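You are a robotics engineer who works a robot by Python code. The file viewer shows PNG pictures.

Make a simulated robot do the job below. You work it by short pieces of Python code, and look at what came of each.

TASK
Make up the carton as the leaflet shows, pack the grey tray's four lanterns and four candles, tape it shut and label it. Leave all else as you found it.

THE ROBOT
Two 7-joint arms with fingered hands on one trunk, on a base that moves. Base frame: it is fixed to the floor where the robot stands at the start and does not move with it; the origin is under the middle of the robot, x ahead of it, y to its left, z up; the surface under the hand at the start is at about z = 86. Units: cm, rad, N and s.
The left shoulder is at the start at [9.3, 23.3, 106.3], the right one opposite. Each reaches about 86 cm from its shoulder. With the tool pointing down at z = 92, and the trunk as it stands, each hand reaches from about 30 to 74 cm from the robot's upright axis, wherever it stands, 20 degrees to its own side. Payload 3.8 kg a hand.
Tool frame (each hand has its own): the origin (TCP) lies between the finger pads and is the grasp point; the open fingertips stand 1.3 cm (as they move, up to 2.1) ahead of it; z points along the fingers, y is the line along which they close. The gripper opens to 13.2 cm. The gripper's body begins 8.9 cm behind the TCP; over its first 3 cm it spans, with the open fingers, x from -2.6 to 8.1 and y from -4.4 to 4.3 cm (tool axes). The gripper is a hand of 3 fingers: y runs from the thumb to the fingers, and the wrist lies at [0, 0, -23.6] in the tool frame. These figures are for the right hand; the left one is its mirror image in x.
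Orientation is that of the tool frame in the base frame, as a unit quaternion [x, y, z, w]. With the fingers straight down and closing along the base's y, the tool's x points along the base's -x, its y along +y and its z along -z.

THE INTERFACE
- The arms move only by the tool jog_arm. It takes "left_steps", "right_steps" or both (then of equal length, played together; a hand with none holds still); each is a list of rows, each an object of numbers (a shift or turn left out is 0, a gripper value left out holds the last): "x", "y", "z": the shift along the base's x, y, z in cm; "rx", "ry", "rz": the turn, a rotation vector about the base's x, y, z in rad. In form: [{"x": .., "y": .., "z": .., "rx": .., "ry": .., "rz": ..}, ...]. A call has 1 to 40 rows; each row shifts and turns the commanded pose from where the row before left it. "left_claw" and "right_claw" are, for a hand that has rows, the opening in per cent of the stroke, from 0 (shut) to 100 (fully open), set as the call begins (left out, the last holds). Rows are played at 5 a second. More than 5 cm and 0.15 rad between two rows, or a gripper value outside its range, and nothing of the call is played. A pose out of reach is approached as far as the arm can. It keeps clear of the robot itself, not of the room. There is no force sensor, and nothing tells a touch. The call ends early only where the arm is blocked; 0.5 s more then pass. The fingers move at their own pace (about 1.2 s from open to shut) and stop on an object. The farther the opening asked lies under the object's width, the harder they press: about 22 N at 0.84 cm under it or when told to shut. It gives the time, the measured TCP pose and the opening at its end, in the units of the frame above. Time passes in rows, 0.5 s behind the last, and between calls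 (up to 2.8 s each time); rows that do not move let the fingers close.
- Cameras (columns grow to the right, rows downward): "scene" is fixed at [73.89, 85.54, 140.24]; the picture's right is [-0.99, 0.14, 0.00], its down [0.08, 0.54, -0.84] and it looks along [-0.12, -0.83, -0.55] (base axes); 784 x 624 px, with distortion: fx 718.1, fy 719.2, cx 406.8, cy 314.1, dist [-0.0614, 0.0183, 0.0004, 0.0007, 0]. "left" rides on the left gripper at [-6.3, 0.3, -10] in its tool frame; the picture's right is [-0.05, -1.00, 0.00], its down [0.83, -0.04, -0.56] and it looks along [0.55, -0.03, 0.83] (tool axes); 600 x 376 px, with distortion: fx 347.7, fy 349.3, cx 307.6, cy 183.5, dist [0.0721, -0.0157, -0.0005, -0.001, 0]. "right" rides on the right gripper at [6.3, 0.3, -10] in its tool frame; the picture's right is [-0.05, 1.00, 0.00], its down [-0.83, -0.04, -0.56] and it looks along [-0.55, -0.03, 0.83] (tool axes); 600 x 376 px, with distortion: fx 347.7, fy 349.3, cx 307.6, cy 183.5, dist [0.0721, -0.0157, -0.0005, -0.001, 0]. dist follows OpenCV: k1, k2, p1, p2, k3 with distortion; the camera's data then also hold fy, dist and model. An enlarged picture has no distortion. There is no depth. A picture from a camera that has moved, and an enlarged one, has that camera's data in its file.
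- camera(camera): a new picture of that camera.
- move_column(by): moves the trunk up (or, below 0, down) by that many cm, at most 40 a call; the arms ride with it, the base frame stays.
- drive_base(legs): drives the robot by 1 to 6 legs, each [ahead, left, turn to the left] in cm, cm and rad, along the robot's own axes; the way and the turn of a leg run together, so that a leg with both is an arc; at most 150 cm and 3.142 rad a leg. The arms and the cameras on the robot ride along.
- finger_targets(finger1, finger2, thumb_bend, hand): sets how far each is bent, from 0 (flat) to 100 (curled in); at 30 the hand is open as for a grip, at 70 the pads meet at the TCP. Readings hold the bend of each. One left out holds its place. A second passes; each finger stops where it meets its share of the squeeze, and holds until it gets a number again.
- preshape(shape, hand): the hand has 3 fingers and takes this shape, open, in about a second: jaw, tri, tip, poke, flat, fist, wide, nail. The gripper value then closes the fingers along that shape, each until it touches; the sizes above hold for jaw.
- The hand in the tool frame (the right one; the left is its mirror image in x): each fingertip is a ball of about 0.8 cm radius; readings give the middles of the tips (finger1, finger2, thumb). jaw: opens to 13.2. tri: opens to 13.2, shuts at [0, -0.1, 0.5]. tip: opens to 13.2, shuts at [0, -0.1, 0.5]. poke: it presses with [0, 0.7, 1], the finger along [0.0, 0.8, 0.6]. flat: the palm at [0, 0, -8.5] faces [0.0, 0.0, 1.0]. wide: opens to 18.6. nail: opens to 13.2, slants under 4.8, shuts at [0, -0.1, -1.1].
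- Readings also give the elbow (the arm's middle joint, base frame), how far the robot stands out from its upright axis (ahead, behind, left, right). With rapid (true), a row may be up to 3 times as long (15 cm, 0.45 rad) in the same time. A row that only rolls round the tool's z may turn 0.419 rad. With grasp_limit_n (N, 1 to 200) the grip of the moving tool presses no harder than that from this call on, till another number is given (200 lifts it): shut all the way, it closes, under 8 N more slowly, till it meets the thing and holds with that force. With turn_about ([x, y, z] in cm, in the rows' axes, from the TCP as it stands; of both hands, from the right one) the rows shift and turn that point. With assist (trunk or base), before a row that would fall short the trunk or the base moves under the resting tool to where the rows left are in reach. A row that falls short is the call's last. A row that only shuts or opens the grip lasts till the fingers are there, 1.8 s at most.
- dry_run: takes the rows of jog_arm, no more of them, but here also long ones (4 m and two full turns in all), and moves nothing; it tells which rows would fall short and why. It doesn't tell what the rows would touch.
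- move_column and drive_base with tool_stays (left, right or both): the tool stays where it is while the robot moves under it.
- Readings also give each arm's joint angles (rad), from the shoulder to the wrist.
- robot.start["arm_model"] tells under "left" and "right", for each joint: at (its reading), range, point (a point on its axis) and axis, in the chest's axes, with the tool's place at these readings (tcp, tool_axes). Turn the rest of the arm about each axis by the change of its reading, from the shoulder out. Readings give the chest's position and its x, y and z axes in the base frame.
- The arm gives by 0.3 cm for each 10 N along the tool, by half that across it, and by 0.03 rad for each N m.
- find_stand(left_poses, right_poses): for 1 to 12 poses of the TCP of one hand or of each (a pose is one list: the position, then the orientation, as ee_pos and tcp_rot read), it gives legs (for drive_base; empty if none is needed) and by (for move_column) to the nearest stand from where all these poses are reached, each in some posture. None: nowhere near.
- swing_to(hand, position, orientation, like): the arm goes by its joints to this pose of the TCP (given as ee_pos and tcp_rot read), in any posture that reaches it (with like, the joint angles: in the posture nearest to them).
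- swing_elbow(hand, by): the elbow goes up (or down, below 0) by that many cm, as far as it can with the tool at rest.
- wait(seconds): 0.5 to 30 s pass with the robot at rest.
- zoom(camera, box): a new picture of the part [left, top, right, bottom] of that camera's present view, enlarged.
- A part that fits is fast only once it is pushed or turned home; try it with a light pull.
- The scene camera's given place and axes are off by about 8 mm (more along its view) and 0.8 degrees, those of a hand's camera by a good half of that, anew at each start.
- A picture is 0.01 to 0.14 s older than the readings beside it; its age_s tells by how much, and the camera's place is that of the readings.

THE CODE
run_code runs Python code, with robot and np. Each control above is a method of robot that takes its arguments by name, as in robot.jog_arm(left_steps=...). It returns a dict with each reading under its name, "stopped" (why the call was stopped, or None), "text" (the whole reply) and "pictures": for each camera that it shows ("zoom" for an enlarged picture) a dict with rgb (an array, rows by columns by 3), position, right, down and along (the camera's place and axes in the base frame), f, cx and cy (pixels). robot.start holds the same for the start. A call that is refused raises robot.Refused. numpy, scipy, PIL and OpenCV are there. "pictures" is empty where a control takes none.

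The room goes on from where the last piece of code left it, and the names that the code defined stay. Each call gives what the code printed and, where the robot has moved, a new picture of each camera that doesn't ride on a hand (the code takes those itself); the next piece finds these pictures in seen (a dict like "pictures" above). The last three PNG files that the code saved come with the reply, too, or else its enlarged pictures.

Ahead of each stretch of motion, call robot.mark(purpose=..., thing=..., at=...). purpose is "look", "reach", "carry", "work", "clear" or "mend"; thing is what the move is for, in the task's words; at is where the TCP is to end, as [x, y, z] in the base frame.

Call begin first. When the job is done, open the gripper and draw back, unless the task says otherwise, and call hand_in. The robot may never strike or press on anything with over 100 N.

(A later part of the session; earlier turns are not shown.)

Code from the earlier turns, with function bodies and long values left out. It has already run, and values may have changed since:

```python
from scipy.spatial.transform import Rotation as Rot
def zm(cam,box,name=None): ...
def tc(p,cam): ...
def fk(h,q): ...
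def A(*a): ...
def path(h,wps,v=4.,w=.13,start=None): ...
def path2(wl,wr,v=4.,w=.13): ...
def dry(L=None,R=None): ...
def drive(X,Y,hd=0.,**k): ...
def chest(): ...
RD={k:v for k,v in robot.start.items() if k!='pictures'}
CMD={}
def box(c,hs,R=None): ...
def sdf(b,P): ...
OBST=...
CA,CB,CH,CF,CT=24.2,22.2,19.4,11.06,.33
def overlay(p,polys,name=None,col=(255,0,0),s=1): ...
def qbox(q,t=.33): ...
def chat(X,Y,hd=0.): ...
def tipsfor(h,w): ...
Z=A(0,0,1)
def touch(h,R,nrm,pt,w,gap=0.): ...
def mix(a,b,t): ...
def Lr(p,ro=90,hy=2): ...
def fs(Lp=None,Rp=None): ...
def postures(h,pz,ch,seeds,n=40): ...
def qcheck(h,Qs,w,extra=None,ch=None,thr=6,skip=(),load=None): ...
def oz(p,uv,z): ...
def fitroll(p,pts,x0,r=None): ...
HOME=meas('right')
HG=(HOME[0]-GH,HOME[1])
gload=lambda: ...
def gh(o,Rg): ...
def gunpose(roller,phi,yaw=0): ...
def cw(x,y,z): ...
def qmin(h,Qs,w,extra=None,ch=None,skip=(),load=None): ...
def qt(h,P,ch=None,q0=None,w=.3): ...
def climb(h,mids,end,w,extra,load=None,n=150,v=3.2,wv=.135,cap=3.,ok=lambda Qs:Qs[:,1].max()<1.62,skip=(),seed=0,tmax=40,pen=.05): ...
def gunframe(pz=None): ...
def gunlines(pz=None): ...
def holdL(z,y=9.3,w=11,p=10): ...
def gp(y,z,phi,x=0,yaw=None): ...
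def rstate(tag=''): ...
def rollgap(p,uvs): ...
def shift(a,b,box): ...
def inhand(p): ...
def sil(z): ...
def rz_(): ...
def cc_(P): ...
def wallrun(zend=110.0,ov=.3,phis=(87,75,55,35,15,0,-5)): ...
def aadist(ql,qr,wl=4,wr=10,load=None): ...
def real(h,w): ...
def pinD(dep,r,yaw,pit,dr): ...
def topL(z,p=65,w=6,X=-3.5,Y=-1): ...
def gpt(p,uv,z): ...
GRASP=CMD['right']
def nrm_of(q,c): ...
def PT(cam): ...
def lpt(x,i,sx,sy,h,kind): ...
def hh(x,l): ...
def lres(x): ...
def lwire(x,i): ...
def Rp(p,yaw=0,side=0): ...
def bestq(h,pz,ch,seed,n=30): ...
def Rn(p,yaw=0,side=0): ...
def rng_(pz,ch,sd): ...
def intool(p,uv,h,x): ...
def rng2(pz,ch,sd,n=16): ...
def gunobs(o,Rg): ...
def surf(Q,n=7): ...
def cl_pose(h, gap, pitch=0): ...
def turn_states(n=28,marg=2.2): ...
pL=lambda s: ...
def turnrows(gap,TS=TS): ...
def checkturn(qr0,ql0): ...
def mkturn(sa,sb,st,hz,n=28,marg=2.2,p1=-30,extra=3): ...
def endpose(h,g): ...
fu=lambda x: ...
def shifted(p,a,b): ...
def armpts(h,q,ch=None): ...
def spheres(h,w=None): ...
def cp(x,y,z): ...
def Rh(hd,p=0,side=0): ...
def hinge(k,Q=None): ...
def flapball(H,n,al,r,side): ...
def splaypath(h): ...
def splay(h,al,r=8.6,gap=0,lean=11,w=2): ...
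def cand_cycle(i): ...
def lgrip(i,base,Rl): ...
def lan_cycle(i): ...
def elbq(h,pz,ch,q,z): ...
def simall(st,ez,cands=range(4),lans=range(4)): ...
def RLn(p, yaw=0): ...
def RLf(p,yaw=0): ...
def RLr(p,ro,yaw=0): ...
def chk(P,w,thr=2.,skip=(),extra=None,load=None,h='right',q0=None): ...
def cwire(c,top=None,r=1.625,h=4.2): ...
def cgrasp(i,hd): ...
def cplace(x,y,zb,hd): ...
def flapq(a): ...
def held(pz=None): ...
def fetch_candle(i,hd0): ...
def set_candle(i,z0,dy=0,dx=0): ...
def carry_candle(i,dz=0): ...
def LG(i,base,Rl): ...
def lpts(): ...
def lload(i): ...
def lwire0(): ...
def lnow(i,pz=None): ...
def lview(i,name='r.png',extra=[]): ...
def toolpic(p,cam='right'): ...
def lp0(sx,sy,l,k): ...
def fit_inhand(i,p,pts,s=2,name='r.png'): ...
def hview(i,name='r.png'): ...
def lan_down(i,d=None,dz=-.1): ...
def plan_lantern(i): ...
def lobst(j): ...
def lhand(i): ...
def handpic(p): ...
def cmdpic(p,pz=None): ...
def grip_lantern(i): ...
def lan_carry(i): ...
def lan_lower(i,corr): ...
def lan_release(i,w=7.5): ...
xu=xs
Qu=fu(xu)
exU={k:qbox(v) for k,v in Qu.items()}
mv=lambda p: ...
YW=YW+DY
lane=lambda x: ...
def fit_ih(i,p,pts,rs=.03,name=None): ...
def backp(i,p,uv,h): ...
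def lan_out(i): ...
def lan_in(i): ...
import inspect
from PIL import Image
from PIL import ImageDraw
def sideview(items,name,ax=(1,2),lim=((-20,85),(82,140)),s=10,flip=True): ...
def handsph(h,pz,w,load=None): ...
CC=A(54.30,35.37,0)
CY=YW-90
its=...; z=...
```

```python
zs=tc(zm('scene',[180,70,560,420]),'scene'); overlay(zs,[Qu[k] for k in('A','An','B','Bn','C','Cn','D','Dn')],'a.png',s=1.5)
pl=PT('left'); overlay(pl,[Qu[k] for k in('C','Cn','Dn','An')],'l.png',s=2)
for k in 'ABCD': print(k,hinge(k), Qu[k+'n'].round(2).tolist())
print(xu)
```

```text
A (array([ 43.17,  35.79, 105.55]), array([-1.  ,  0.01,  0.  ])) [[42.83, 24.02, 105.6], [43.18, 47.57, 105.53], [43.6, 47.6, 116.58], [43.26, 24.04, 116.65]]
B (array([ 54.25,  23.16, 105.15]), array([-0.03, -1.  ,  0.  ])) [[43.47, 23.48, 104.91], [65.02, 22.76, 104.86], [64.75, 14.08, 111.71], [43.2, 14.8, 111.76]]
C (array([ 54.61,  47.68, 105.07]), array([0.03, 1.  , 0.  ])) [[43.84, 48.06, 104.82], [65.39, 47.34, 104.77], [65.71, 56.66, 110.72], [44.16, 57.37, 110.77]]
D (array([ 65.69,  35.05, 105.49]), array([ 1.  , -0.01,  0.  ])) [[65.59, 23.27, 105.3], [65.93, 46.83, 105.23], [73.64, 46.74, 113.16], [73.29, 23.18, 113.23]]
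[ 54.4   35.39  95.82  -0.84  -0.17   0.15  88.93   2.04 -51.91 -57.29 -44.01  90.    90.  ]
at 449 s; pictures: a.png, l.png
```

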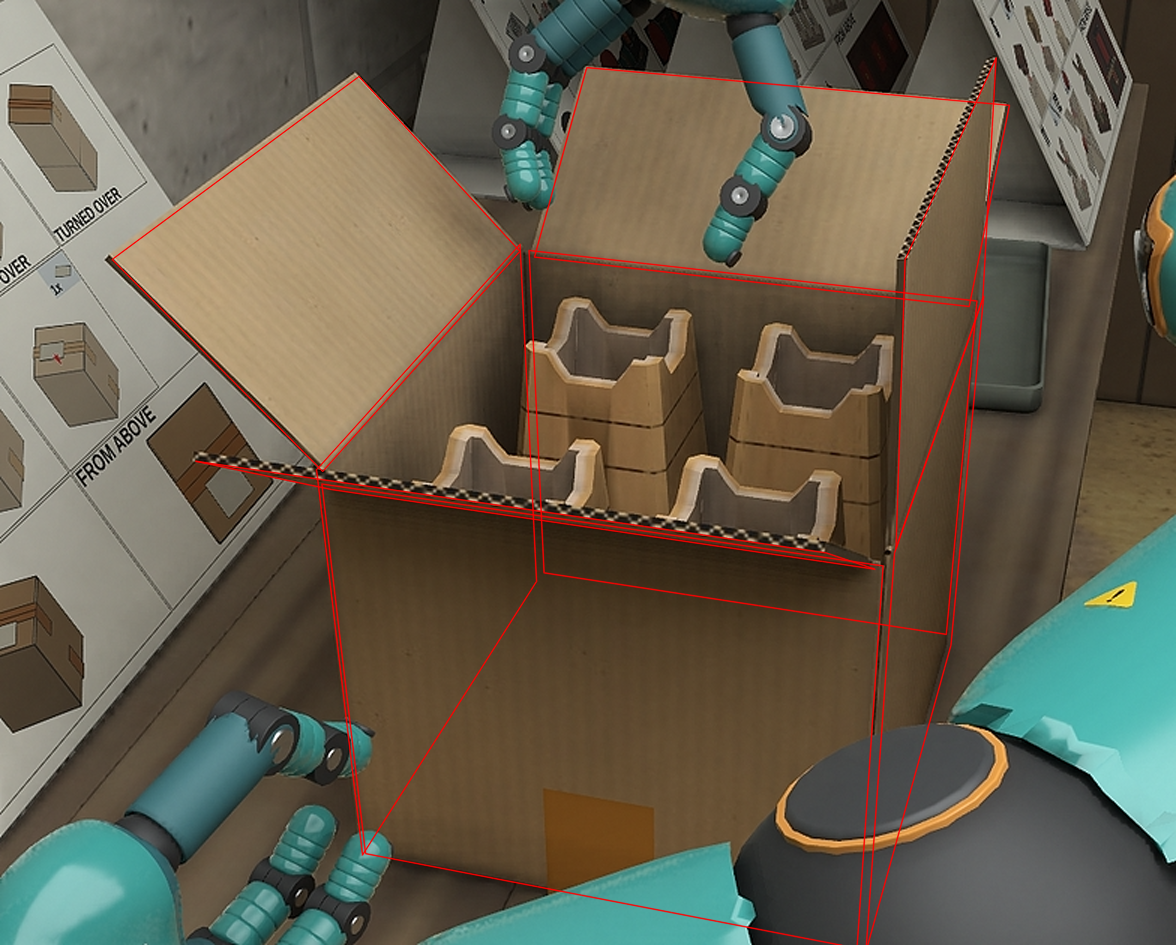

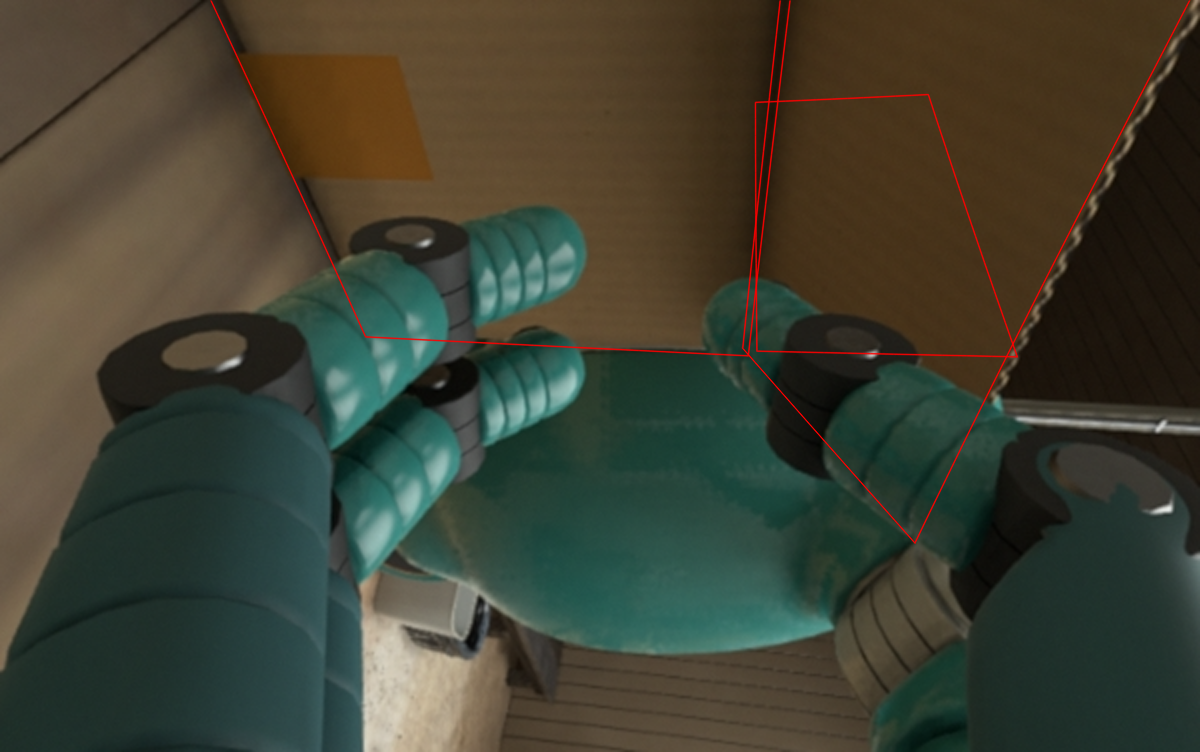

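```python
HG_={k:hinge(k) for k in 'ABCD'}
CC=np.mean([HG_[k][0] for k in 'ABCD'],axis=0)*A(1,1,0); CY=-1.3
FW={'A':11.8,'D':11.8,'B':10.8,'C':10.8}
def fframe(k,al):
    H,n=HG_[k]; a=np.radians(al); d=Z*np.cos(a)-n*np.sin(a); o=n*np.cos(a)+Z*np.sin(a); e=np.cross(Z,n)
    if k in 'AD' and e[1]<0: e=-e
    if k in 'BC' and e[0]<0: e=-e
    return H,d,o,e
def fbox(k,al):
    H,d,o,e=fframe(k,al); M=np.c_[d,e,np.cross(d,e)]; return box(H+d*5.53,A(5.53,FW[k],CT/2),Rot.from_matrix(M))
def fquad(k,al):
    H,d,o,e=fframe(k,al); return np.array([H+o*CT/2+d*r+e*s*FW[k] for r,s in((0,-1),(0,1),(11.06,1),(11.06,-1))])
def dense(h,w,which=(0,1,2)):
    S,r=spheres(h,w); X=[];rr=[];ID=[]
    for f in which:
        for j in range(7):
            for t in(0,.25,.5,.75):
                X.append(S[f*8+j]*(1-t)+S[f*8+j+1]*t); rr.append(min(r[f*8+j],r[f*8+j+1]) if t else r[f*8+j]); ID.append((f,j+t))
    return np.array(X),np.array(rr),ID
def contact(h,R,w,k,al,r,s,gap=0,which=(0,1,2),ref=None,info=False):
    H,d,o,e=fframe(k,al); X,rr,ID=dense(h,w,which); tp=np.array(tipsfor(h,w))[list(ref or which)].mean(0); b=fbox(k,al)
    p0=H+d*r+e*s-R.apply(tp); XR=R.apply(X); t=8.
    for it in range(200):
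        g=sdf(b,p0+o*t+XR)-rr; m=g.min()-gap
        if m<.004: break
        t-=m
    if info: print(k,al,'touch',ID[g.argmin()],'t %.2f'%t,end='; ')
    return (p0+o*t,R)
def Lc(p,yaw=0): return RLr(p,90,CY+yaw)
print(np.round(Lc(8).apply([0,0,1]),2),np.round(Lc(8).apply([0,1,0]),2),np.round(CMD['left'][1].apply([0,0,1]),2),np.round(CMD['left'][1].apply([0,1,0]),2))
ALS=[-57,-45,-32,-18,-4,10,24,38,52,65,76,85,90,92.5]
def foldC(al,gap=0,info=False): return contact('left',Lc(np.interp(al,[-57,0,60,90,93],[14,36,72,89.5,90])),11,'C',al,np.interp(al,[-57,20,90],[8.6,8.3,5.9]),5.9,gap,which=(0,1),info=info)
def foldB(al,gap=0,info=False): return contact('right',Rh(90+CY,np.interp(al,[-52,0,90],[58,45,22])),.6,'B',al,np.interp(al,[-52,20,90],[9.2,8.6,7.]),-3.6,gap,info=info)
PLc=[foldC(a,info=True) for a in ALS]; print()
ALB=[-52,-41,-28,-14,0,15,30,45,59,71,81,88,91,92.5]
PRb=[foldB(a,info=True) for a in ALB]; print()
for l,r in zip(PLc,PRb): print(l[0].round(1),r[0].round(1))
print('left tips end',(PLc[-1][0]+PLc[-1][1].apply(tipsfor('left',11))-CC).round(2))
print('thumb to B',[round(float((sdf(fbox('B',b),handsph('left',p,11)[0])-handsph('left',p,11)[1]).min()),2) for b,p in zip(ALB,PLc)])
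```

```text
[-0.02 -0.99 -0.14] [ 0.    0.14 -0.99] [-0.25 -0.96 -0.13] [ 0.12  0.11 -0.99]
C -57 touch (1, 0) t 0.97; C -45 touch (1, 0) t 0.97; C -32 touch (1, 0) t 0.96; C -18 touch (1, 0) t 0.96; C -4 touch (1, 0) t 0.96; C 10 touch (1, 0) t 0.96; C 24 touch (1, 0) t 0.96; C 38 touch (1, 0) t 0.96; C 52 touch (1, 0) t 0.95; C 65 touch (1, 0) t 0.95; C 76 touch (1, 0) t 0.95; C 85 touch (1, 0) t 0.95; C 90 touch (0, 0) t 0.95; C 92.5 touch (0, 0) t 0.95; 
B -52 touch (0, 0) t 2.16; B -41 touch (0, 0) t 2.14; B -28 touch (0, 0) t 2.07; B -14 touch (0, 0) t 1.97; B 0 touch (0, 0) t 1.83; B 15 touch (0, 0) t 1.65; B 30 touch (0, 0) t 1.44; B 45 touch (0, 0) t 1.22; B 59 touch (0, 0) t 1.00; B 71 touch (1, 0) t 1.14; B 81 touch (1, 0) t 1.29; B 88 touch (1, 0) t 1.39; B 91 touch (1, 0) t 1.44; B 92.5 touch (1, 0) t 1.47; 
[ 60.7  54.2 115.2] [ 50.   14.3 109.4]
[ 60.7  52.7 116.6] [ 50.1  15.3 110.9]
[ 60.6  50.7 117.7] [ 50.1  16.9 112.4]
[ 60.6  48.4 118.6] [ 50.2  18.9 113.6]
[ 60.5  45.9 118.9] [ 50.3  21.1 114.2]
[ 60.4  43.1 118.5] [ 50.3  23.6 114.3]
[ 60.3  40.5 117.3] [ 50.4  25.9 113.5]
[ 60.3  38.4 115.4] [ 50.5  27.8 112.1]
[ 60.2  36.8 113.2] [ 50.5  29.1 110.4]
[ 60.2  35.8 110.9] [ 50.5  29.7 109.1]
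[ 60.2  35.4 109. ] [ 50.5  30.  108. ]
[ 60.2  35.3 107.4] [ 50.6  30.1 107.2]
[ 60.2  35.3 106.6] [ 50.6  30.1 106.9]
[ 60.2  35.3 106.3] [ 50.6  30.2 106.7]
left tips end [[  7.08   6.11 105.76]
 [  4.68   6.16 105.76]
 [  5.59  -6.58 105.86]]
thumb to B [31.58, 30.77, 29.48, 24.9, 19.44, 13.6, 8.41, 4.8, 3.73, 3.49, 2.36, 1.0, 0.14, -0.06]
at 449 s; pictures: none, as the robot has not moved
```

```python
def foldA(al,gap=0,info=False): return contact('right',Rh(np.interp(al,[0,90],[62,78]),np.interp(al,[0,90],[38,28]),np.interp(al,[0,90],[-22,-4])),.6,'A',al,np.interp(al,[0,90],[8.6,7.2]),-5.5,gap,info=info)
ALA=[2,14,27,40,53,65,76,84,88,90]
PRa=[foldA(a,info=True) for a in ALA]; print(); print([p.round(1).tolist() for p,R in PRa])
def Ld(p,yaw=0,ro=0): return RLr(p,ro,CY+yaw)
print(np.round(Ld(20).apply([0,1,0]),2),np.round(Ld(20).apply([-1,0,0]),2), np.round((Ld(10)*Lr(10,0,CY).inv()).as_rotvec(degrees=True),1))
def foldD(al,gap=0,info=False,p=22): return contact('left',Ld(p,np.interp(al,[-44,30,90],[-4,-2,0]),np.interp(al,[-44,60,90],[14,10,4.5])),11,'D',al,np.interp(al,[-44,30,90],[8.8,8.,5.]),9.0,gap,which=(0,1),info=info)
ALD=[-44,-31,-17,-3,11,25,39,52,65,76,84,88,90]
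PLd=[foldD(a,info=True) for a in ALD]; print(); print([p.round(1).tolist() for p,R in PLd])
print('left tips end',(PLd[-1][0]+PLd[-1][1].apply(tipsfor('left',11))-CC).round(2))
def exf(a,b,c,d): return {**{k:exU[k] for k in 'ABCD'},'An':fbox('A',a),'Bn':fbox('B',b),'Cn':fbox('C',c),'Dn':fbox('D',d)}
LSK=[k for k in OBST if k[0] in 'LK' and k[1].isdigit()]
def chk2(h,P,w,ex,ch=None,q0=None,thr=2.5,load=None,skip=()):
    Qs,e=qt(h,P,ch=ch,q0=q0); c,Rc=ch or chest(); el=np.array([c+Rc@fk(h,q)[2][3] for q in Qs]); q00=np.array(RD[h+'_joint angles'] if q0 is None else q0)
    print(h[0],len(P),'e%.2f'%e,'dq %.2f'%np.abs(np.diff(np.r_[[q00],Qs],axis=0)).max(),'q2 %.2f..%.2f'%(Qs[:,1].min(),Qs[:,1].max()),'q4 %.2f..%.2f'%(Qs[:,3].min(),Qs[:,3].max()),'|q5| %.2f |q6| %.2f |q7| %.2f'%tuple(np.abs(Qs[:,4:]).max(0)),'elb',el[-1].round(0),end=' ')
    qcheck(h,Qs,w,ex,ch=ch,thr=thr,skip=tuple(LSK)+tuple(skip),load=load); return Qs
apR=path('right',[(A(55.5,21,116),Rh(89,28)),(A(51.5,12,114.3),Rh(89,46)),(A(50,11.3,109.6),Rh(89,57)),foldB(-52,.6)],v=3.8,w=.14)
apL=path('left',[(A(60.3,61.8,110),Lc(11,-5)),(A(60.7,59,113.6),Lc(13.5,-1)),foldC(-57,.6)],v=3,w=.12)
for ch in(None,):
    Q1=chk2('right',apR,7.5,exf(2,-52,-57,-44),ch); Q2=chk2('right',PRb,.6,exf(2,93,-57,-44),ch,Q1[-1])
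    Q3=chk2('left',apL,11,exf(2,-52,-57,-44),ch); Q4=chk2('left',PLc,11,exf(2,93,93,-44),ch,Q3[-1])
    print('arms',[aadist(a,b,11,.6) for a,b in zip(Q4,Q2)])
    toA=path('right',[(PRb[-1][0]+A(0,-1.5,5),PRb[-1][1]),(A(48,25.5,118.3),mix(PRb[-1][1],PRa[0][1],.45)),(A(41.5,26,118.8),mix(PRb[-1][1],PRa[0][1],.85)),(PRa[0][0]+A(-1.4,-.3,1.2),PRa[0][1]),foldA(2,.4)],start=PRb[-1],v=3.6)
    Q5=chk2('right',toA,.6,exf(2,93,93,-44),ch,Q2[-1]); Q6=chk2('right',PRa,.6,exf(91,93,93,-44),ch,Q5[-1]); print('arms',[aadist(Q4[-1],b,11,.6) for b in np.r_[Q5,Q6]])
    toD=path('left',[(PLc[-1][0]+A(.3,1.5,4),mix(PLc[-1][1],PLd[0][1],.08)),(A(59.5,44,114),mix(PLc[-1][1],PLd[0][1],.45)),(A(62,52,113.5),mix(PLc[-1][1],PLd[0][1],.85)),(PLd[0][0]+A(.4,5,-.3),PLd[0][1]),foldD(-44,.5)],start=PLc[-1],v=3.6,w=.14)
    Q7=chk2('left',toD,11,exf(90,93,93,-44),ch,Q4[-1]); Q8=chk2('left',PLd,11,exf(90,93,93,91),ch,Q7[-1]); print('arms',[aadist(a,Q6[-1],11,.6) for a in np.r_[Q7,Q8]]); print(Q8[-1])
```

```text
A 2 touch (0, 3.75) t 5.39; A 14 touch (1, 4) t 4.64; A 27 touch (1, 3.25) t 3.44; A 40 touch (1, 3) t 2.52; A 53 touch (1, 2) t 1.91; A 65 touch (1, 0) t 1.82; A 76 touch (1, 0) t 1.75; A 84 touch (1, 0) t 1.66; A 88 touch (1, 0) t 1.61; A 90 touch (1, 0) t 1.58; 
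[[37.7, 30.1, 114.7], [40.3, 30.1, 115.3], [43.5, 30.1, 114.8], [46.0, 30.0, 113.7], [47.8, 30.0, 112.2], [48.9, 30.0, 110.9], [49.5, 30.0, 109.5], [49.8, 30.0, 108.4], [49.9, 30.0, 107.8], [50.0, 30.0, 107.6]]
[ 1.   -0.02 -0.  ] [-0.01 -0.34  0.94] [0. 0. 0.]
D -44 touch (0, 3) t 2.48; D -31 touch (0, 3) t 2.01; D -17 touch (0, 3) t 1.45; D -3 touch (1, 0) t 1.14; D 11 touch (1, 0) t 1.39; D 25 touch (1, 0) t 1.62; D 39 touch (1, 0) t 1.81; D 52 touch (1, 0) t 1.95; D 65 touch (1, 0) t 2.03; D 76 touch (1, 0) t 2.06; D 84 touch (1, 0) t 2.07; D 88 touch (1, 0) t 2.07; D 90 touch (1, 0) t 2.07; 
[[67.6, 44.4, 111.7], [65.9, 44.4, 113.4], [63.6, 44.4, 114.7], [61.3, 44.4, 115.2], [59.5, 44.4, 115.2], [57.7, 44.4, 114.8], [56.3, 44.4, 113.8], [55.4, 44.4, 112.5], [54.8, 44.4, 111.1], [54.5, 44.5, 109.8], [54.5, 44.5, 108.9], [54.5, 44.5, 108.4], [54.5, 44.5, 108.2]]
left tips end [[  6.48   8.25 108.67]
 [  6.31   9.15 106.45]
 [ -6.29   8.69 108.51]]
r 9 e0.00 dq 0.15 q2 0.91..1.49 q4 1.76..2.07 |q5| 2.70 |q6| 1.15 |q7| 1.07 elb [ 26. -24. 126.] {'shelf': (-1.1, 5, 53), 'Bn': (0.6, 8, 20)}
r 14 e0.00 dq 0.13 q2 0.76..1.44 q4 1.93..2.08 |q5| 2.67 |q6| 0.87 |q7| 1.26 elb [ 40.  -5. 137.] {'shelf': (1.3, 2, 19), 'An': (0.9, 7, 40), 'Bn': (0.1, 13, 28)}
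l 7 e0.00 dq 0.09 q2 1.57..1.84 q4 1.21..1.65 |q5| 0.08 |q6| 1.74 |q7| 2.02 elb [ 32.  82. 126.] {'Cn': (0.6, 6, 28)}
l 14 e0.00 dq 0.22 q2 1.04..1.86 q4 1.65..1.91 |q5| 1.33 |q6| 1.65 |q7| 1.73 elb [ 52.  64. 127.] {'Bn': (-0.0, 13, 36), 'Cn': (0.1, 13, 20)}
arms [34.8, 34.8, 31.3, 26.6, 21.8, 16.3, 11.0, 6.6, 3.8, 3.1, 2.9, 2.6, 2.6, 2.6]
r 10 e0.00 dq 0.14 q2 0.80..1.20 q4 1.90..2.41 |q5| 2.52 |q6| 1.05 |q7| 1.63 elb [ 33. -14. 139.] {'An': (0.4, 9, 24)}
r 10 e0.00 dq 0.11 q2 0.84..1.11 q4 2.01..2.38 |q5| 2.40 |q6| 0.80 |q7| 1.61 elb [ 39.  -8. 137.] {'An': (0.1, 9, 28), 'Bn': (0.7, 9, 28)}
arms [3.2, 3.7, 5.3, 7.0, 8.6, 11.0, 13.6, 14.6, 16.1, 15.3, 14.7, 12.4, 9.6, 7.4, 6.0, 5.1, 4.2, 3.7, 3.5, 3.4]
l 17 e0.00 dq 0.27 q2 1.10..1.88 q4 1.41..2.11 |q5| 1.31 |q6| 1.64 |q7| 2.86 elb [ 42.  78. 121.] {'Bn': (2.3, 0, 36), 'Cn': (1.7, 0, 28), 'Dn': (0.5, 16, 23)}
l 13 e0.07 dq 0.63 q2 1.48..1.89 q4 1.52..2.07 |q5| 0.31 |q6| 1.18 |q7| 2.99 elb [ 31.  83. 122.] {'C': (1.5, 12, 30), 'An': (2.0, 12, 36), 'Cn': (0.6, 12, 28), 'Dn': (0.1, 12, 28)}
arms [3.5, 3.7, 4.0, 4.9, 6.2, 7.5, 8.5, 9.9, 11.5, 13.2, 15.0, 16.8, 18.7, 19.3, 19.6, 17.4, 15.3, 15.1, 14.6, 13.2, 12.3, 12.0, 11.9, 12.3, 12.6, 12.1, 11.9, 11.8, 11.8, 11.8]
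[ 0.1   1.72 -0.1   2.07 -0.28  0.87 -2.99]
at 449 s; pictures: none, as the robot has not moved
```

```python
ZT=105.55+CT/2
def hold(p,ro,y=9.0,z=ZT,yaw=0,w=11): return touch('left',RLr(p,ro,CY+yaw),Z,cw(0,y,z),w)
for st in[None,(12.7,30,0),(10,35,0),(4,48,0)]:
    ch=chest() if st is None else chat(st[0],st[1],np.radians(st[2]))
    print('stand',st)
    for p,ro in[(10,0),(22,0),(40,0),(22,180),(35,180),(50,180)]:
        ps=postures('left',hold(p,ro),ch,[.3,1.6,-.4,1.8,-.3,1.,-2.7 if ro==0 else -.2],n=14)
        if ps: print('  ',p,ro,' | '.join('z%.0f q2 %.1f q5 %.1f q6 %.2f q7 %.2f'%(e[2],q[1],q[4],q[5],q[6]) for e,q in(ps[0],ps[len(ps)//2],ps[-1])))
        else: print('  ',p,ro,None)
```

```text
stand None
   10 0 z102 q2 1.0 q5 -0.8 q6 1.19 q7 -2.74 | z106 q2 1.2 q5 -0.7 q6 1.07 q7 -2.89 | z109 q2 1.3 q5 -0.5 q6 1.01 q7 -2.99
   22 0 z107 q2 1.2 q5 -0.9 q6 1.12 q7 -2.63 | z113 q2 1.4 q5 -0.7 q6 0.98 q7 -2.80 | z118 q2 1.6 q5 -0.5 q6 0.88 q7 -2.99
   40 0 z117 q2 1.5 q5 -0.9 q6 1.06 q7 -2.44 | z127 q2 1.9 q5 -0.6 q6 0.82 q7 -2.75 | z131 q2 2.0 q5 -0.4 q6 0.76 q7 -2.94
   22 180 z117 q2 1.6 q5 -0.5 q6 0.97 q7 0.34 | z125 q2 1.8 q5 -0.1 q6 0.88 q7 0.00 | z127 q2 1.8 q5 -0.1 q6 0.88 q7 -0.08
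   35 180 z121 q2 1.7 q5 -0.6 q6 1.00 q7 0.53 | z125 q2 1.8 q5 -0.5 q6 0.92 q7 0.37 | z138 q2 2.3 q5 0.3 q6 0.87 q7 -0.32
   50 180 z121 q2 1.6 q5 -0.9 q6 1.19 q7 0.87 | z126 q2 1.7 q5 -0.8 q6 1.07 q7 0.76 | z141 q2 2.5 q5 0.1 q6 0.82 q7 -0.04
stand (12.7, 30, 0)
   10 0 z102 q2 0.9 q5 -0.9 q6 1.22 q7 -2.76 | z106 q2 1.1 q5 -0.7 q6 1.09 q7 -2.91 | z109 q2 1.2 q5 -0.6 q6 1.04 q7 -2.99
   22 0 z107 q2 1.1 q5 -0.9 q6 1.18 q7 -2.64 | z112 q2 1.3 q5 -0.7 q6 1.03 q7 -2.79 | z116 q2 1.4 q5 -0.6 q6 0.95 q7 -2.91
   40 0 z112 q2 1.2 q5 -1.1 q6 1.25 q7 -2.38 | z118 q2 1.3 q5 -1.0 q6 1.09 q7 -2.49 | z122 q2 1.4 q5 -0.8 q6 0.97 q7 -2.60
   22 180 z111 q2 1.2 q5 -0.8 q6 1.14 q7 0.53 | z116 q2 1.4 q5 -0.5 q6 1.02 q7 0.34 | z121 q2 1.4 q5 -0.3 q6 0.96 q7 0.18
   35 180 z113 q2 1.2 q5 -0.9 q6 1.24 q7 0.72 | z119 q2 1.4 q5 -0.7 q6 1.08 q7 0.56 | z136 q2 2.5 q5 0.2 q6 0.96 q7 -0.23
   50 180 z116 q2 1.2 q5 -1.1 q6 1.40 q7 0.91 | z121 q2 1.3 q5 -1.0 q6 1.23 q7 0.81 | z136 q2 2.6 q5 -0.2 q6 0.93 q7 0.17
stand (10, 35, 0)
   10 0 z102 q2 0.9 q5 -0.9 q6 1.14 q7 -2.73 | z106 q2 1.0 q5 -0.7 q6 1.01 q7 -2.87 | z109 q2 1.1 q5 -0.6 q6 0.93 q7 -2.98
   22 0 z107 q2 1.0 q5 -1.0 q6 1.12 q7 -2.57 | z112 q2 1.2 q5 -0.8 q6 0.96 q7 -2.71 | z115 q2 1.2 q5 -0.7 q6 0.87 q7 -2.83
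   40 0 z112 q2 1.0 q5 -1.2 q6 1.25 q7 -2.30 | z117 q2 1.2 q5 -1.0 q6 1.05 q7 -2.40 | z122 q2 1.3 q5 -0.9 q6 0.92 q7 -2.51
   22 180 z110 q2 1.1 q5 -0.9 q6 1.10 q7 0.61 | z116 q2 1.2 q5 -0.6 q6 0.95 q7 0.42 | z120 q2 1.3 q5 -0.4 q6 0.88 q7 0.24
   35 180 z112 q2 1.1 q5 -1.0 q6 1.22 q7 0.80 | z118 q2 1.2 q5 -0.8 q6 1.04 q7 0.65 | z123 q2 1.3 q5 -0.6 q6 0.93 q7 0.50
   50 180 z115 q2 1.0 q5 -1.2 q6 1.40 q7 0.97 | z121 q2 1.2 q5 -1.0 q6 1.19 q7 0.86 | z126 q2 1.2 q5 -0.8 q6 1.05 q7 0.75
stand (4, 48, 0)
   10 0 z103 q2 0.6 q5 -1.1 q6 1.00 q7 -2.69 | z107 q2 0.7 q5 -0.8 q6 0.85 q7 -2.81 | z110 q2 0.8 q5 -0.7 q6 0.78 q7 -2.93
   22 0 z107 q2 0.7 q5 -1.2 q6 1.03 q7 -2.48 | z112 q2 0.8 q5 -0.9 q6 0.83 q7 -2.61 | z116 q2 0.9 q5 -0.7 q6 0.73 q7 -2.74
   40 0 z112 q2 0.7 q5 -1.4 q6 1.21 q7 -2.22 | z119 q2 0.9 q5 -1.1 q6 0.94 q7 -2.32 | z123 q2 0.9 q5 -0.9 q6 0.81 q7 -2.42
   22 180 z109 q2 0.7 q5 -1.0 q6 1.02 q7 0.71 | z116 q2 0.9 q5 -0.6 q6 0.82 q7 0.48 | z121 q2 0.9 q5 -0.3 q6 0.74 q7 0.27
   35 180 z113 q2 0.7 q5 -1.2 q6 1.17 q7 0.87 | z120 q2 0.8 q5 -0.8 q6 0.94 q7 0.71 | z125 q2 0.9 q5 -0.5 q6 0.81 q7 0.50
   50 180 z116 q2 0.6 q5 -1.3 q6 1.36 q7 1.00 | z123 q2 0.8 q5 -1.0 q6 1.10 q7 0.88 | z128 q2 0.8 q5 -0.7 q6 0.96 q7 0.74
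at 449 s; pictures: none, as the robot has not moved
```

```python
for hd,p,sd in[(62,38,-22),(62,38,22),(62,20,22),(50,25,15),(45,25,0),(45,15,20),(70,25,25)]:
    R=Rh(hd,p,sd); pz=contact('right',R,.6,'A',2,8.6,-6,0,info=True); print(hd,p,sd,'tcp',pz[0].round(1),'wrist',(pz[0]+R.apply([0,0,-23.6])).round(0))
```

```text
A 2 touch (0, 3.75) t 5.40; 62 38 -22 tcp [ 37.7  29.6 114.8] wrist [ 39.  14. 132.]
A 2 touch (0, 1.5) t 1.96; 62 38 22 tcp [ 40.9  29.9 114.5] wrist [ 27.  22. 132.]
A 2 touch (0, 1.5) t 2.31; 62 20 22 tcp [ 40.6  30.  114.5] wrist [ 29.  27. 135.]
A 2 touch (0, 1.75) t 2.34; 50 25 15 tcp [ 40.6  30.  114.6] wrist [ 30.  27. 135.]
A 2 touch (0, 2) t 2.98; 45 25 0 tcp [ 40.   29.9 114.7] wrist [ 33.  23. 136.]
A 2 touch (0, 1.5) t 2.38; 45 15 20 tcp [ 40.6  30.1 114.5] wrist [ 31.  32. 136.]
A 2 touch (0, 1.5) t 2.14; 70 25 25 tcp [ 40.7  29.9 114.5] wrist [ 28.  25. 134.]
at 449 s; pictures: none, as the robot has not moved
```

```python
def foldB(al,gap=0,info=False): return contact('right',Rh(np.interp(al,[-52,0,70],[66,72,86]),np.interp(al,[-52,0,90],[60,47,24])),.6,'B',al,np.interp(al,[-52,20,90],[9.,8.6,7.]),np.interp(al,[-52,90],[-3.2,-3.4]),gap,info=info)
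PRb=[foldB(a,info=True) for a in ALB]; print()
def foldA(al,gap=0,info=False): return contact('right',Rh(np.interp(al,[0,90],[64,76]),np.interp(al,[0,90],[44,30]),np.interp(al,[0,90],[17,6])),.6,'A',al,np.interp(al,[0,90],[8.8,7.2]),-6,gap,info=info)
PRa=[foldA(a,info=True) for a in ALA]; print()
HOLD=hold(38,180); print(HOLD[0],(HOLD[0]+HOLD[1].apply(tipsfor('left',11))-CC).round(2))
def foldD(al,gap=0,info=False):
    R=mix(RLr(16,180+14,CY),HOLD[1],np.interp(al,[-44,0,84],[0,.15,1]))
    return contact('left',R,11,'D',al,np.interp(al,[-44,30,90],[8.8,7.8,4.96]),np.interp(al,[-44,90],[9.2,9.]),gap,which=(2,),info=info)
PLd=[foldD(a,info=True) for a in ALD]; print(); print([p.round(1).tolist() for p,R in PLd]); print((PLd[0][0]+PLd[0][1].apply(tipsfor('left',11))-CC).round(2))
apR=path('right',[(A(55,21,116),Rh(80,28)),(A(50.7,12.6,114.4),Rh(69,47)),(A(49.7,11.8,109.8),Rh(66,59)),foldB(-52,.6)],v=3.8,w=.14)
ch=None
Q1=chk2('right',apR,7.5,exf(2,-52,-57,-44),ch); Q2=chk2('right',PRb,.6,exf(2,93,-57,-44),ch,Q1[-1])
print('arms',[aadist(a,b,11,.6) for a,b in zip(Q4,Q2)])
toA=path('right',[(PRb[-1][0]+A(0,-1.5,5),PRb[-1][1]),(A(48,25.5,118.3),mix(PRb[-1][1],PRa[0][1],.45)),(A(42,26.5,119),mix(PRb[-1][1],PRa[0][1],.85)),(PRa[0][0]+A(-1.4,-.5,1.5),PRa[0][1]),foldA(2,.4)],start=PRb[-1],v=3.6)
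Q5=chk2('right',toA,.6,exf(2,93,93,-44),ch,Q2[-1]); Q6=chk2('right',PRa,.6,exf(91,93,93,-44),ch,Q5[-1]); print('arms',min(aadist(Q4[-1],b,11,.6) for b in np.r_[Q5,Q6]))
toD=path('left',[(PLc[-1][0]+A(.3,1.5,4),mix(PLc[-1][1],PLd[0][1],.08)),(A(59.5,44,114),mix(PLc[-1][1],PLd[0][1],.45)),(A(62,52,113.5),mix(PLc[-1][1],PLd[0][1],.85)),(PLd[0][0]+A(.4,5,-.3),PLd[0][1]),foldD(-44,.5)],start=PLc[-1],v=3.6,w=.14)
Q7=chk2('left',toD,11,exf(90,93,93,-44),ch,Q4[-1]); Q8=chk2('left',PLd,11,exf(90,93,93,91),ch,Q7[-1]); print('arms',min(aadist(a,Q6[-1],11,.6) for a in np.r_[Q7,Q8])); print(Q8[-1])
dry(R=apR+PRb+toA)
dry(R=apR[::2]+PRb[::3]+toA+PRa)
dry(L=apL+PLc+toD[:18])
```

```text
B -52 touch (0, 0) t 1.95; B -41 touch (0, 0) t 1.88; B -28 touch (0, 0) t 1.79; B -14 touch (0, 0) t 1.67; B 0 touch (0, 0) t 1.54; B 15 touch (0, 0) t 1.41; B 30 touch (0, 0) t 1.26; B 45 touch (2, 0) t 1.10; B 59 touch (2, 0) t 1.03; B 71 touch (1, 0) t 1.17; B 81 touch (1, 0) t 1.32; B 88 touch (1, 0) t 1.43; B 91 touch (1, 0) t 1.48; B 92.5 touch (1, 0) t 1.51; 
A 2 touch (0, 1.5) t 2.12; A 14 touch (0, 1.5) t 1.72; A 27 touch (1, 0) t 1.54; A 40 touch (1, 0) t 1.63; A 53 touch (1, 0) t 1.68; A 65 touch (1, 0) t 1.67; A 76 touch (1, 0) t 1.62; A 84 touch (1, 0) t 1.56; A 88 touch (1, 0) t 1.52; A 90 touch (1, 0) t 1.50; 
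[ 54.63  44.41 107.27] [[ -6.17   9.48 106.52]
 [ -6.05   7.99 108.39]
 [  6.57   8.51 106.52]]
D -44 touch (2, 2.5) t 1.65; D -31 touch (2, 2.5) t 1.54; D -17 touch (2, 2.5) t 1.37; D -3 touch (2, 2.5) t 1.15; D 11 touch (2, 0) t 0.99; D 25 touch (2, 0) t 0.99; D 39 touch (2, 0) t 1.00; D 52 touch (2, 0) t 1.00; D 65 touch (2, 0) t 1.00; D 76 touch (2, 0) t 1.00; D 84 touch (2, 0) t 1.00; D 88 touch (2, 0) t 1.00; D 90 touch (2, 0) t 1.00; 
[[66.9, 44.3, 112.3], [65.3, 44.3, 113.7], [63.3, 44.3, 114.7], [61.1, 44.3, 115.1], [59.0, 44.4, 115.0], [57.1, 44.4, 114.3], [55.6, 44.5, 113.0], [54.8, 44.5, 111.5], [54.3, 44.5, 109.9], [54.2, 44.6, 108.6], [54.3, 44.6, 107.8], [54.4, 44.6, 107.4], [54.5, 44.6, 107.3]]
[[  6.05   8.4  112.49]
 [  6.62   7.75 114.73]
 [ 18.7    8.72 110.67]]
r 9 e0.01 dq 0.21 q2 0.92..1.68 q4 1.85..2.37 |q5| 2.49 |q6| 1.06 |q7| 1.14 elb [ 22. -25. 129.] {'Bn': (-0.5, 6, 36)}
r 14 e0.00 dq 0.13 q2 0.78..1.59 q4 1.96..2.37 |q5| 2.38 |q6| 0.80 |q7| 1.29 elb [ 40.  -6. 138.] {'An': (0.6, 6, 40), 'Bn': (0.1, 13, 28)}
arms [34.8, 34.7, 31.2, 26.5, 21.6, 16.5, 11.5, 7.2, 4.1, 3.1, 2.8, 2.5, 2.5, 2.5]
r 11 e2.73 dq 0.36 q2 0.82..1.17 q4 1.93..2.50 |q5| 2.27 |q6| 0.93 |q7| 2.83 elb [ 22.  -1. 152.] {'An': (-0.5, 10, 20)}
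r 10 e2.43 dq 0.35 q2 0.83..0.86 q4 2.18..2.50 |q5| 1.92 |q6| 0.48 |q7| 2.92 elb [ 36.  -6. 143.] {'An': (0.1, 9, 28), 'Bn': (0.7, 9, 28)}
arms 3.2
l 20 e0.00 dq 0.08 q2 1.07..1.70 q4 1.51..1.82 |q5| 1.26 |q6| 1.69 |q7| 0.20 elb [ 41.  79. 123.] {'Bn': (2.3, 0, 36), 'Cn': (1.7, 0, 20), 'Dn': (0.6, 19, 39)}
l 13 e0.00 dq 0.09 q2 1.58..1.89 q4 1.62..2.14 |q5| 0.47 |q6| 1.06 |q7| 0.37 elb [ 33.  81. 128.] {'C': (2.1, 12, 21), 'An': (-0.0, 12, 20), 'Cn': (0.6, 12, 36), 'Dn': (0.1, 12, 36)}
arms 5.8
[ 1.24  1.85 -1.2   2.13 -0.47  0.9   0.36]
right hand would fall short: row 32, 33 (row 32: joint 1, 4 at its end (1 is at the shoulder); short by 2.3 cm and 0.052 rad; the last pose is in reach with the trunk moved by -10.0 cm; with assist the robot looks for a place from which the rows are in reach)
right fingertips at the last pose, as now bent (base frame): [[51.8, 9.3, 116.2], [50.5, 8.2, 114.6], [46.5, 16.6, 113.6]]
right hand would fall short: row 19, 20, 21, 22, 23 (row 19: joint 1, 4 at its end (1 is at the shoulder); short by 2.3 cm and 0.052 rad; another posture of the arm reaches the last pose; with assist the robot looks for a place from which the rows are in reach)
right fingertips at the last pose, as now bent (base frame): [[61.6, 6.8, 108.1], [60.4, 5.2, 106.9], [53.8, 11.8, 106.8]]
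every row is in reach
left fingertips at the last pose, as now bent (base frame): [[78.7, 20.8, 111.1], [79.0, 20.1, 113.4], [82.3, 19.4, 111.4]]
at 449 s; pictures: scene
```

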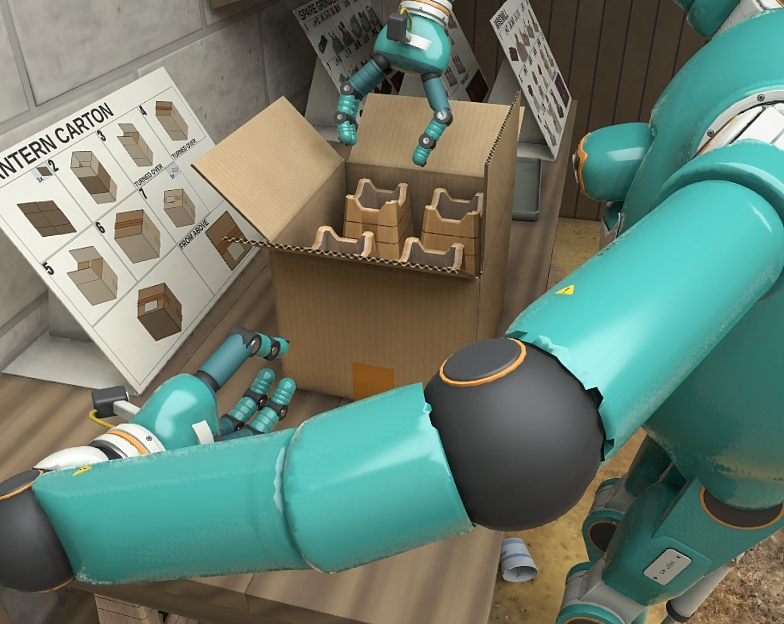

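```python
def foldA(al,gap=0,info=False): return contact('right',Rh(np.interp(al,[0,30,80],[32,40,72]),np.interp(al,[0,90],[14,26]),np.interp(al,[0,40,90],[-14,-10,0])),.6,'A',al,np.interp(al,[0,90],[8.6,7.2]),-6,gap,info=info)
PRa=[foldA(a,info=True) for a in ALA]; print(); print([p.round(1).tolist() for p,R in PRa], (PRa[0][0]+PRa[0][1].apply([0,0,-23.6])).round(0))
apR=path('right',[(A(55,21,116.3),Rh(80,28)),(A(50.7,12.2,115.4),Rh(69,47)),(A(49.5,10.8,110.4),Rh(66,59)),foldB(-52,.6)],v=3.8,w=.14)
Q1=chk2('right',apR,3,exf(2,-52,-57,-44),ch); Q2=chk2('right',PRb,.6,exf(2,93,-57,-44),ch,Q1[-1])
toA=path('right',[(PRb[-1][0]+A(-.3,-1.5,5),mix(PRb[-1][1],PRa[0][1],.1)),(A(48,27,118),mix(PRb[-1][1],PRa[0][1],.5)),(A(42,28,119.3),mix(PRb[-1][1],PRa[0][1],.85)),(PRa[0][0]+A(-1.6,-.3,1.7),PRa[0][1]),foldA(2,.5)],start=PRb[-1],v=3.6,w=.14)
Q5=chk2('right',toA,.6,exf(2,93,93,-44),ch,Q2[-1]); Q6=chk2('right',PRa,.6,exf(91,93,93,-44),ch,Q5[-1]); print('arms',[aadist(Q4[-1],b,11,.6) for b in np.r_[Q5,Q6]])
dry(R=apR+PRb+toA)
dry(R=apR[::2]+PRb[::3]+toA+PRa)
```

```text
A 2 touch (0, 2.75) t 3.62; A 14 touch (0, 2.5) t 3.00; A 27 touch (0, 2) t 2.40; A 40 touch (0, 0) t 1.84; A 53 touch (0, 0) t 1.47; A 65 touch (1, 0) t 1.53; A 76 touch (1, 0) t 1.57; A 84 touch (1, 0) t 1.54; A 88 touch (1, 0) t 1.51; A 90 touch (1, 0) t 1.50; 
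[[39.5, 29.9, 114.8], [42.0, 29.9, 114.9], [44.4, 29.8, 114.4], [46.5, 29.8, 113.3], [48.1, 29.7, 111.9], [49.0, 29.7, 110.6], [49.5, 29.6, 109.3], [49.8, 29.6, 108.3], [49.9, 29.6, 107.7], [49.9, 29.6, 107.5]] [ 38.  22. 137.]
r 10 e0.01 dq 0.23 q2 0.92..1.71 q4 1.84..2.37 |q5| 2.54 |q6| 1.07 |q7| 1.14 elb [ 22. -25. 129.] {'Bn': (0.8, 9, 39)}
r 14 e0.00 dq 0.13 q2 0.77..1.59 q4 1.96..2.37 |q5| 2.39 |q6| 0.79 |q7| 1.28 elb [ 40.  -6. 138.] {'An': (0.6, 6, 40), 'Bn': (0.1, 13, 28)}
r 11 e0.00 dq 0.14 q2 0.82..0.97 q4 1.94..2.23 |q5| 2.49 |q6| 1.01 |q7| 2.33 elb [ 30.  -5. 148.] {'An': (0.5, 6, 28)}
r 10 e0.00 dq 0.15 q2 0.83..0.88 q4 2.04..2.22 |q5| 2.43 |q6| 0.82 |q7| 2.33 elb [ 38.  -7. 140.] {'An': (0.1, 9, 28), 'Bn': (0.7, 9, 28)}
arms [3.4, 4.5, 5.7, 6.0, 6.7, 7.9, 9.2, 10.6, 11.7, 13.2, 12.3, 11.8, 9.8, 8.0, 6.7, 6.1, 5.9, 4.9, 4.4, 4.3, 4.3]
every row is in reach
right fingertips at the last pose, as now bent (base frame): [[49.6, 9.1, 113.7], [47.3, 8.7, 113.1], [46.3, 17.7, 115.7]]
every row is in reach
right fingertips at the last pose, as now bent (base frame): [[61.7, 6.8, 107.7], [60.3, 5.1, 106.6], [53.8, 11.9, 107.3]]
at 449 s; pictures: scene
```

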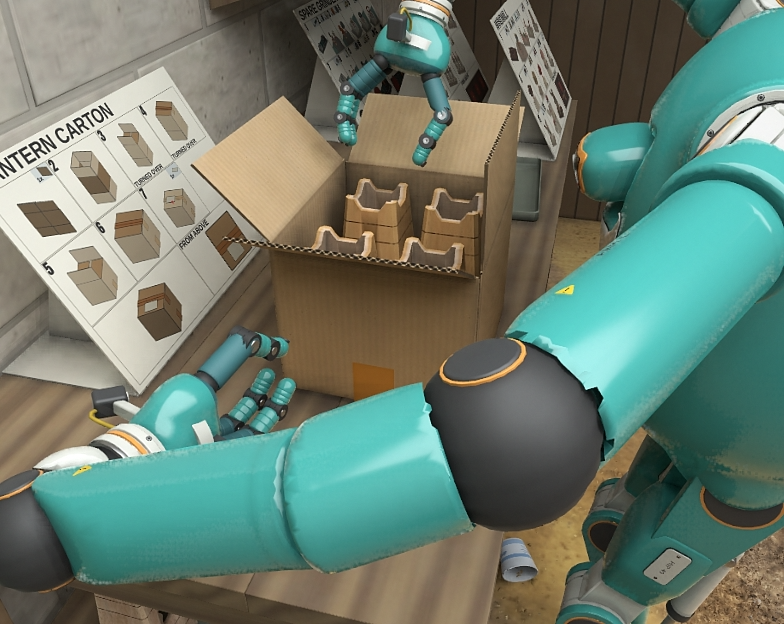

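```python
z1=tc(zm('scene',[440,70,560,190]),'scene'); z2=tc(zm('scene',[420,150,550,300]),'scene'); z3=tc(zm('scene',[420,250,550,420]),'scene')
for z_,n in((z1,'a.png'),(z2,'b.png'),(z3,'c.png')):
    print(z_['rgb'].shape); overlay(z_,[Qu[k] for k in('A','An','Bn','Cn','C')],n,s=1.5)
```

```text
(630, 784, 3)
(630, 784, 3)
(630, 784, 3)
at 449 s; pictures: a.png, b.png, c.png
```

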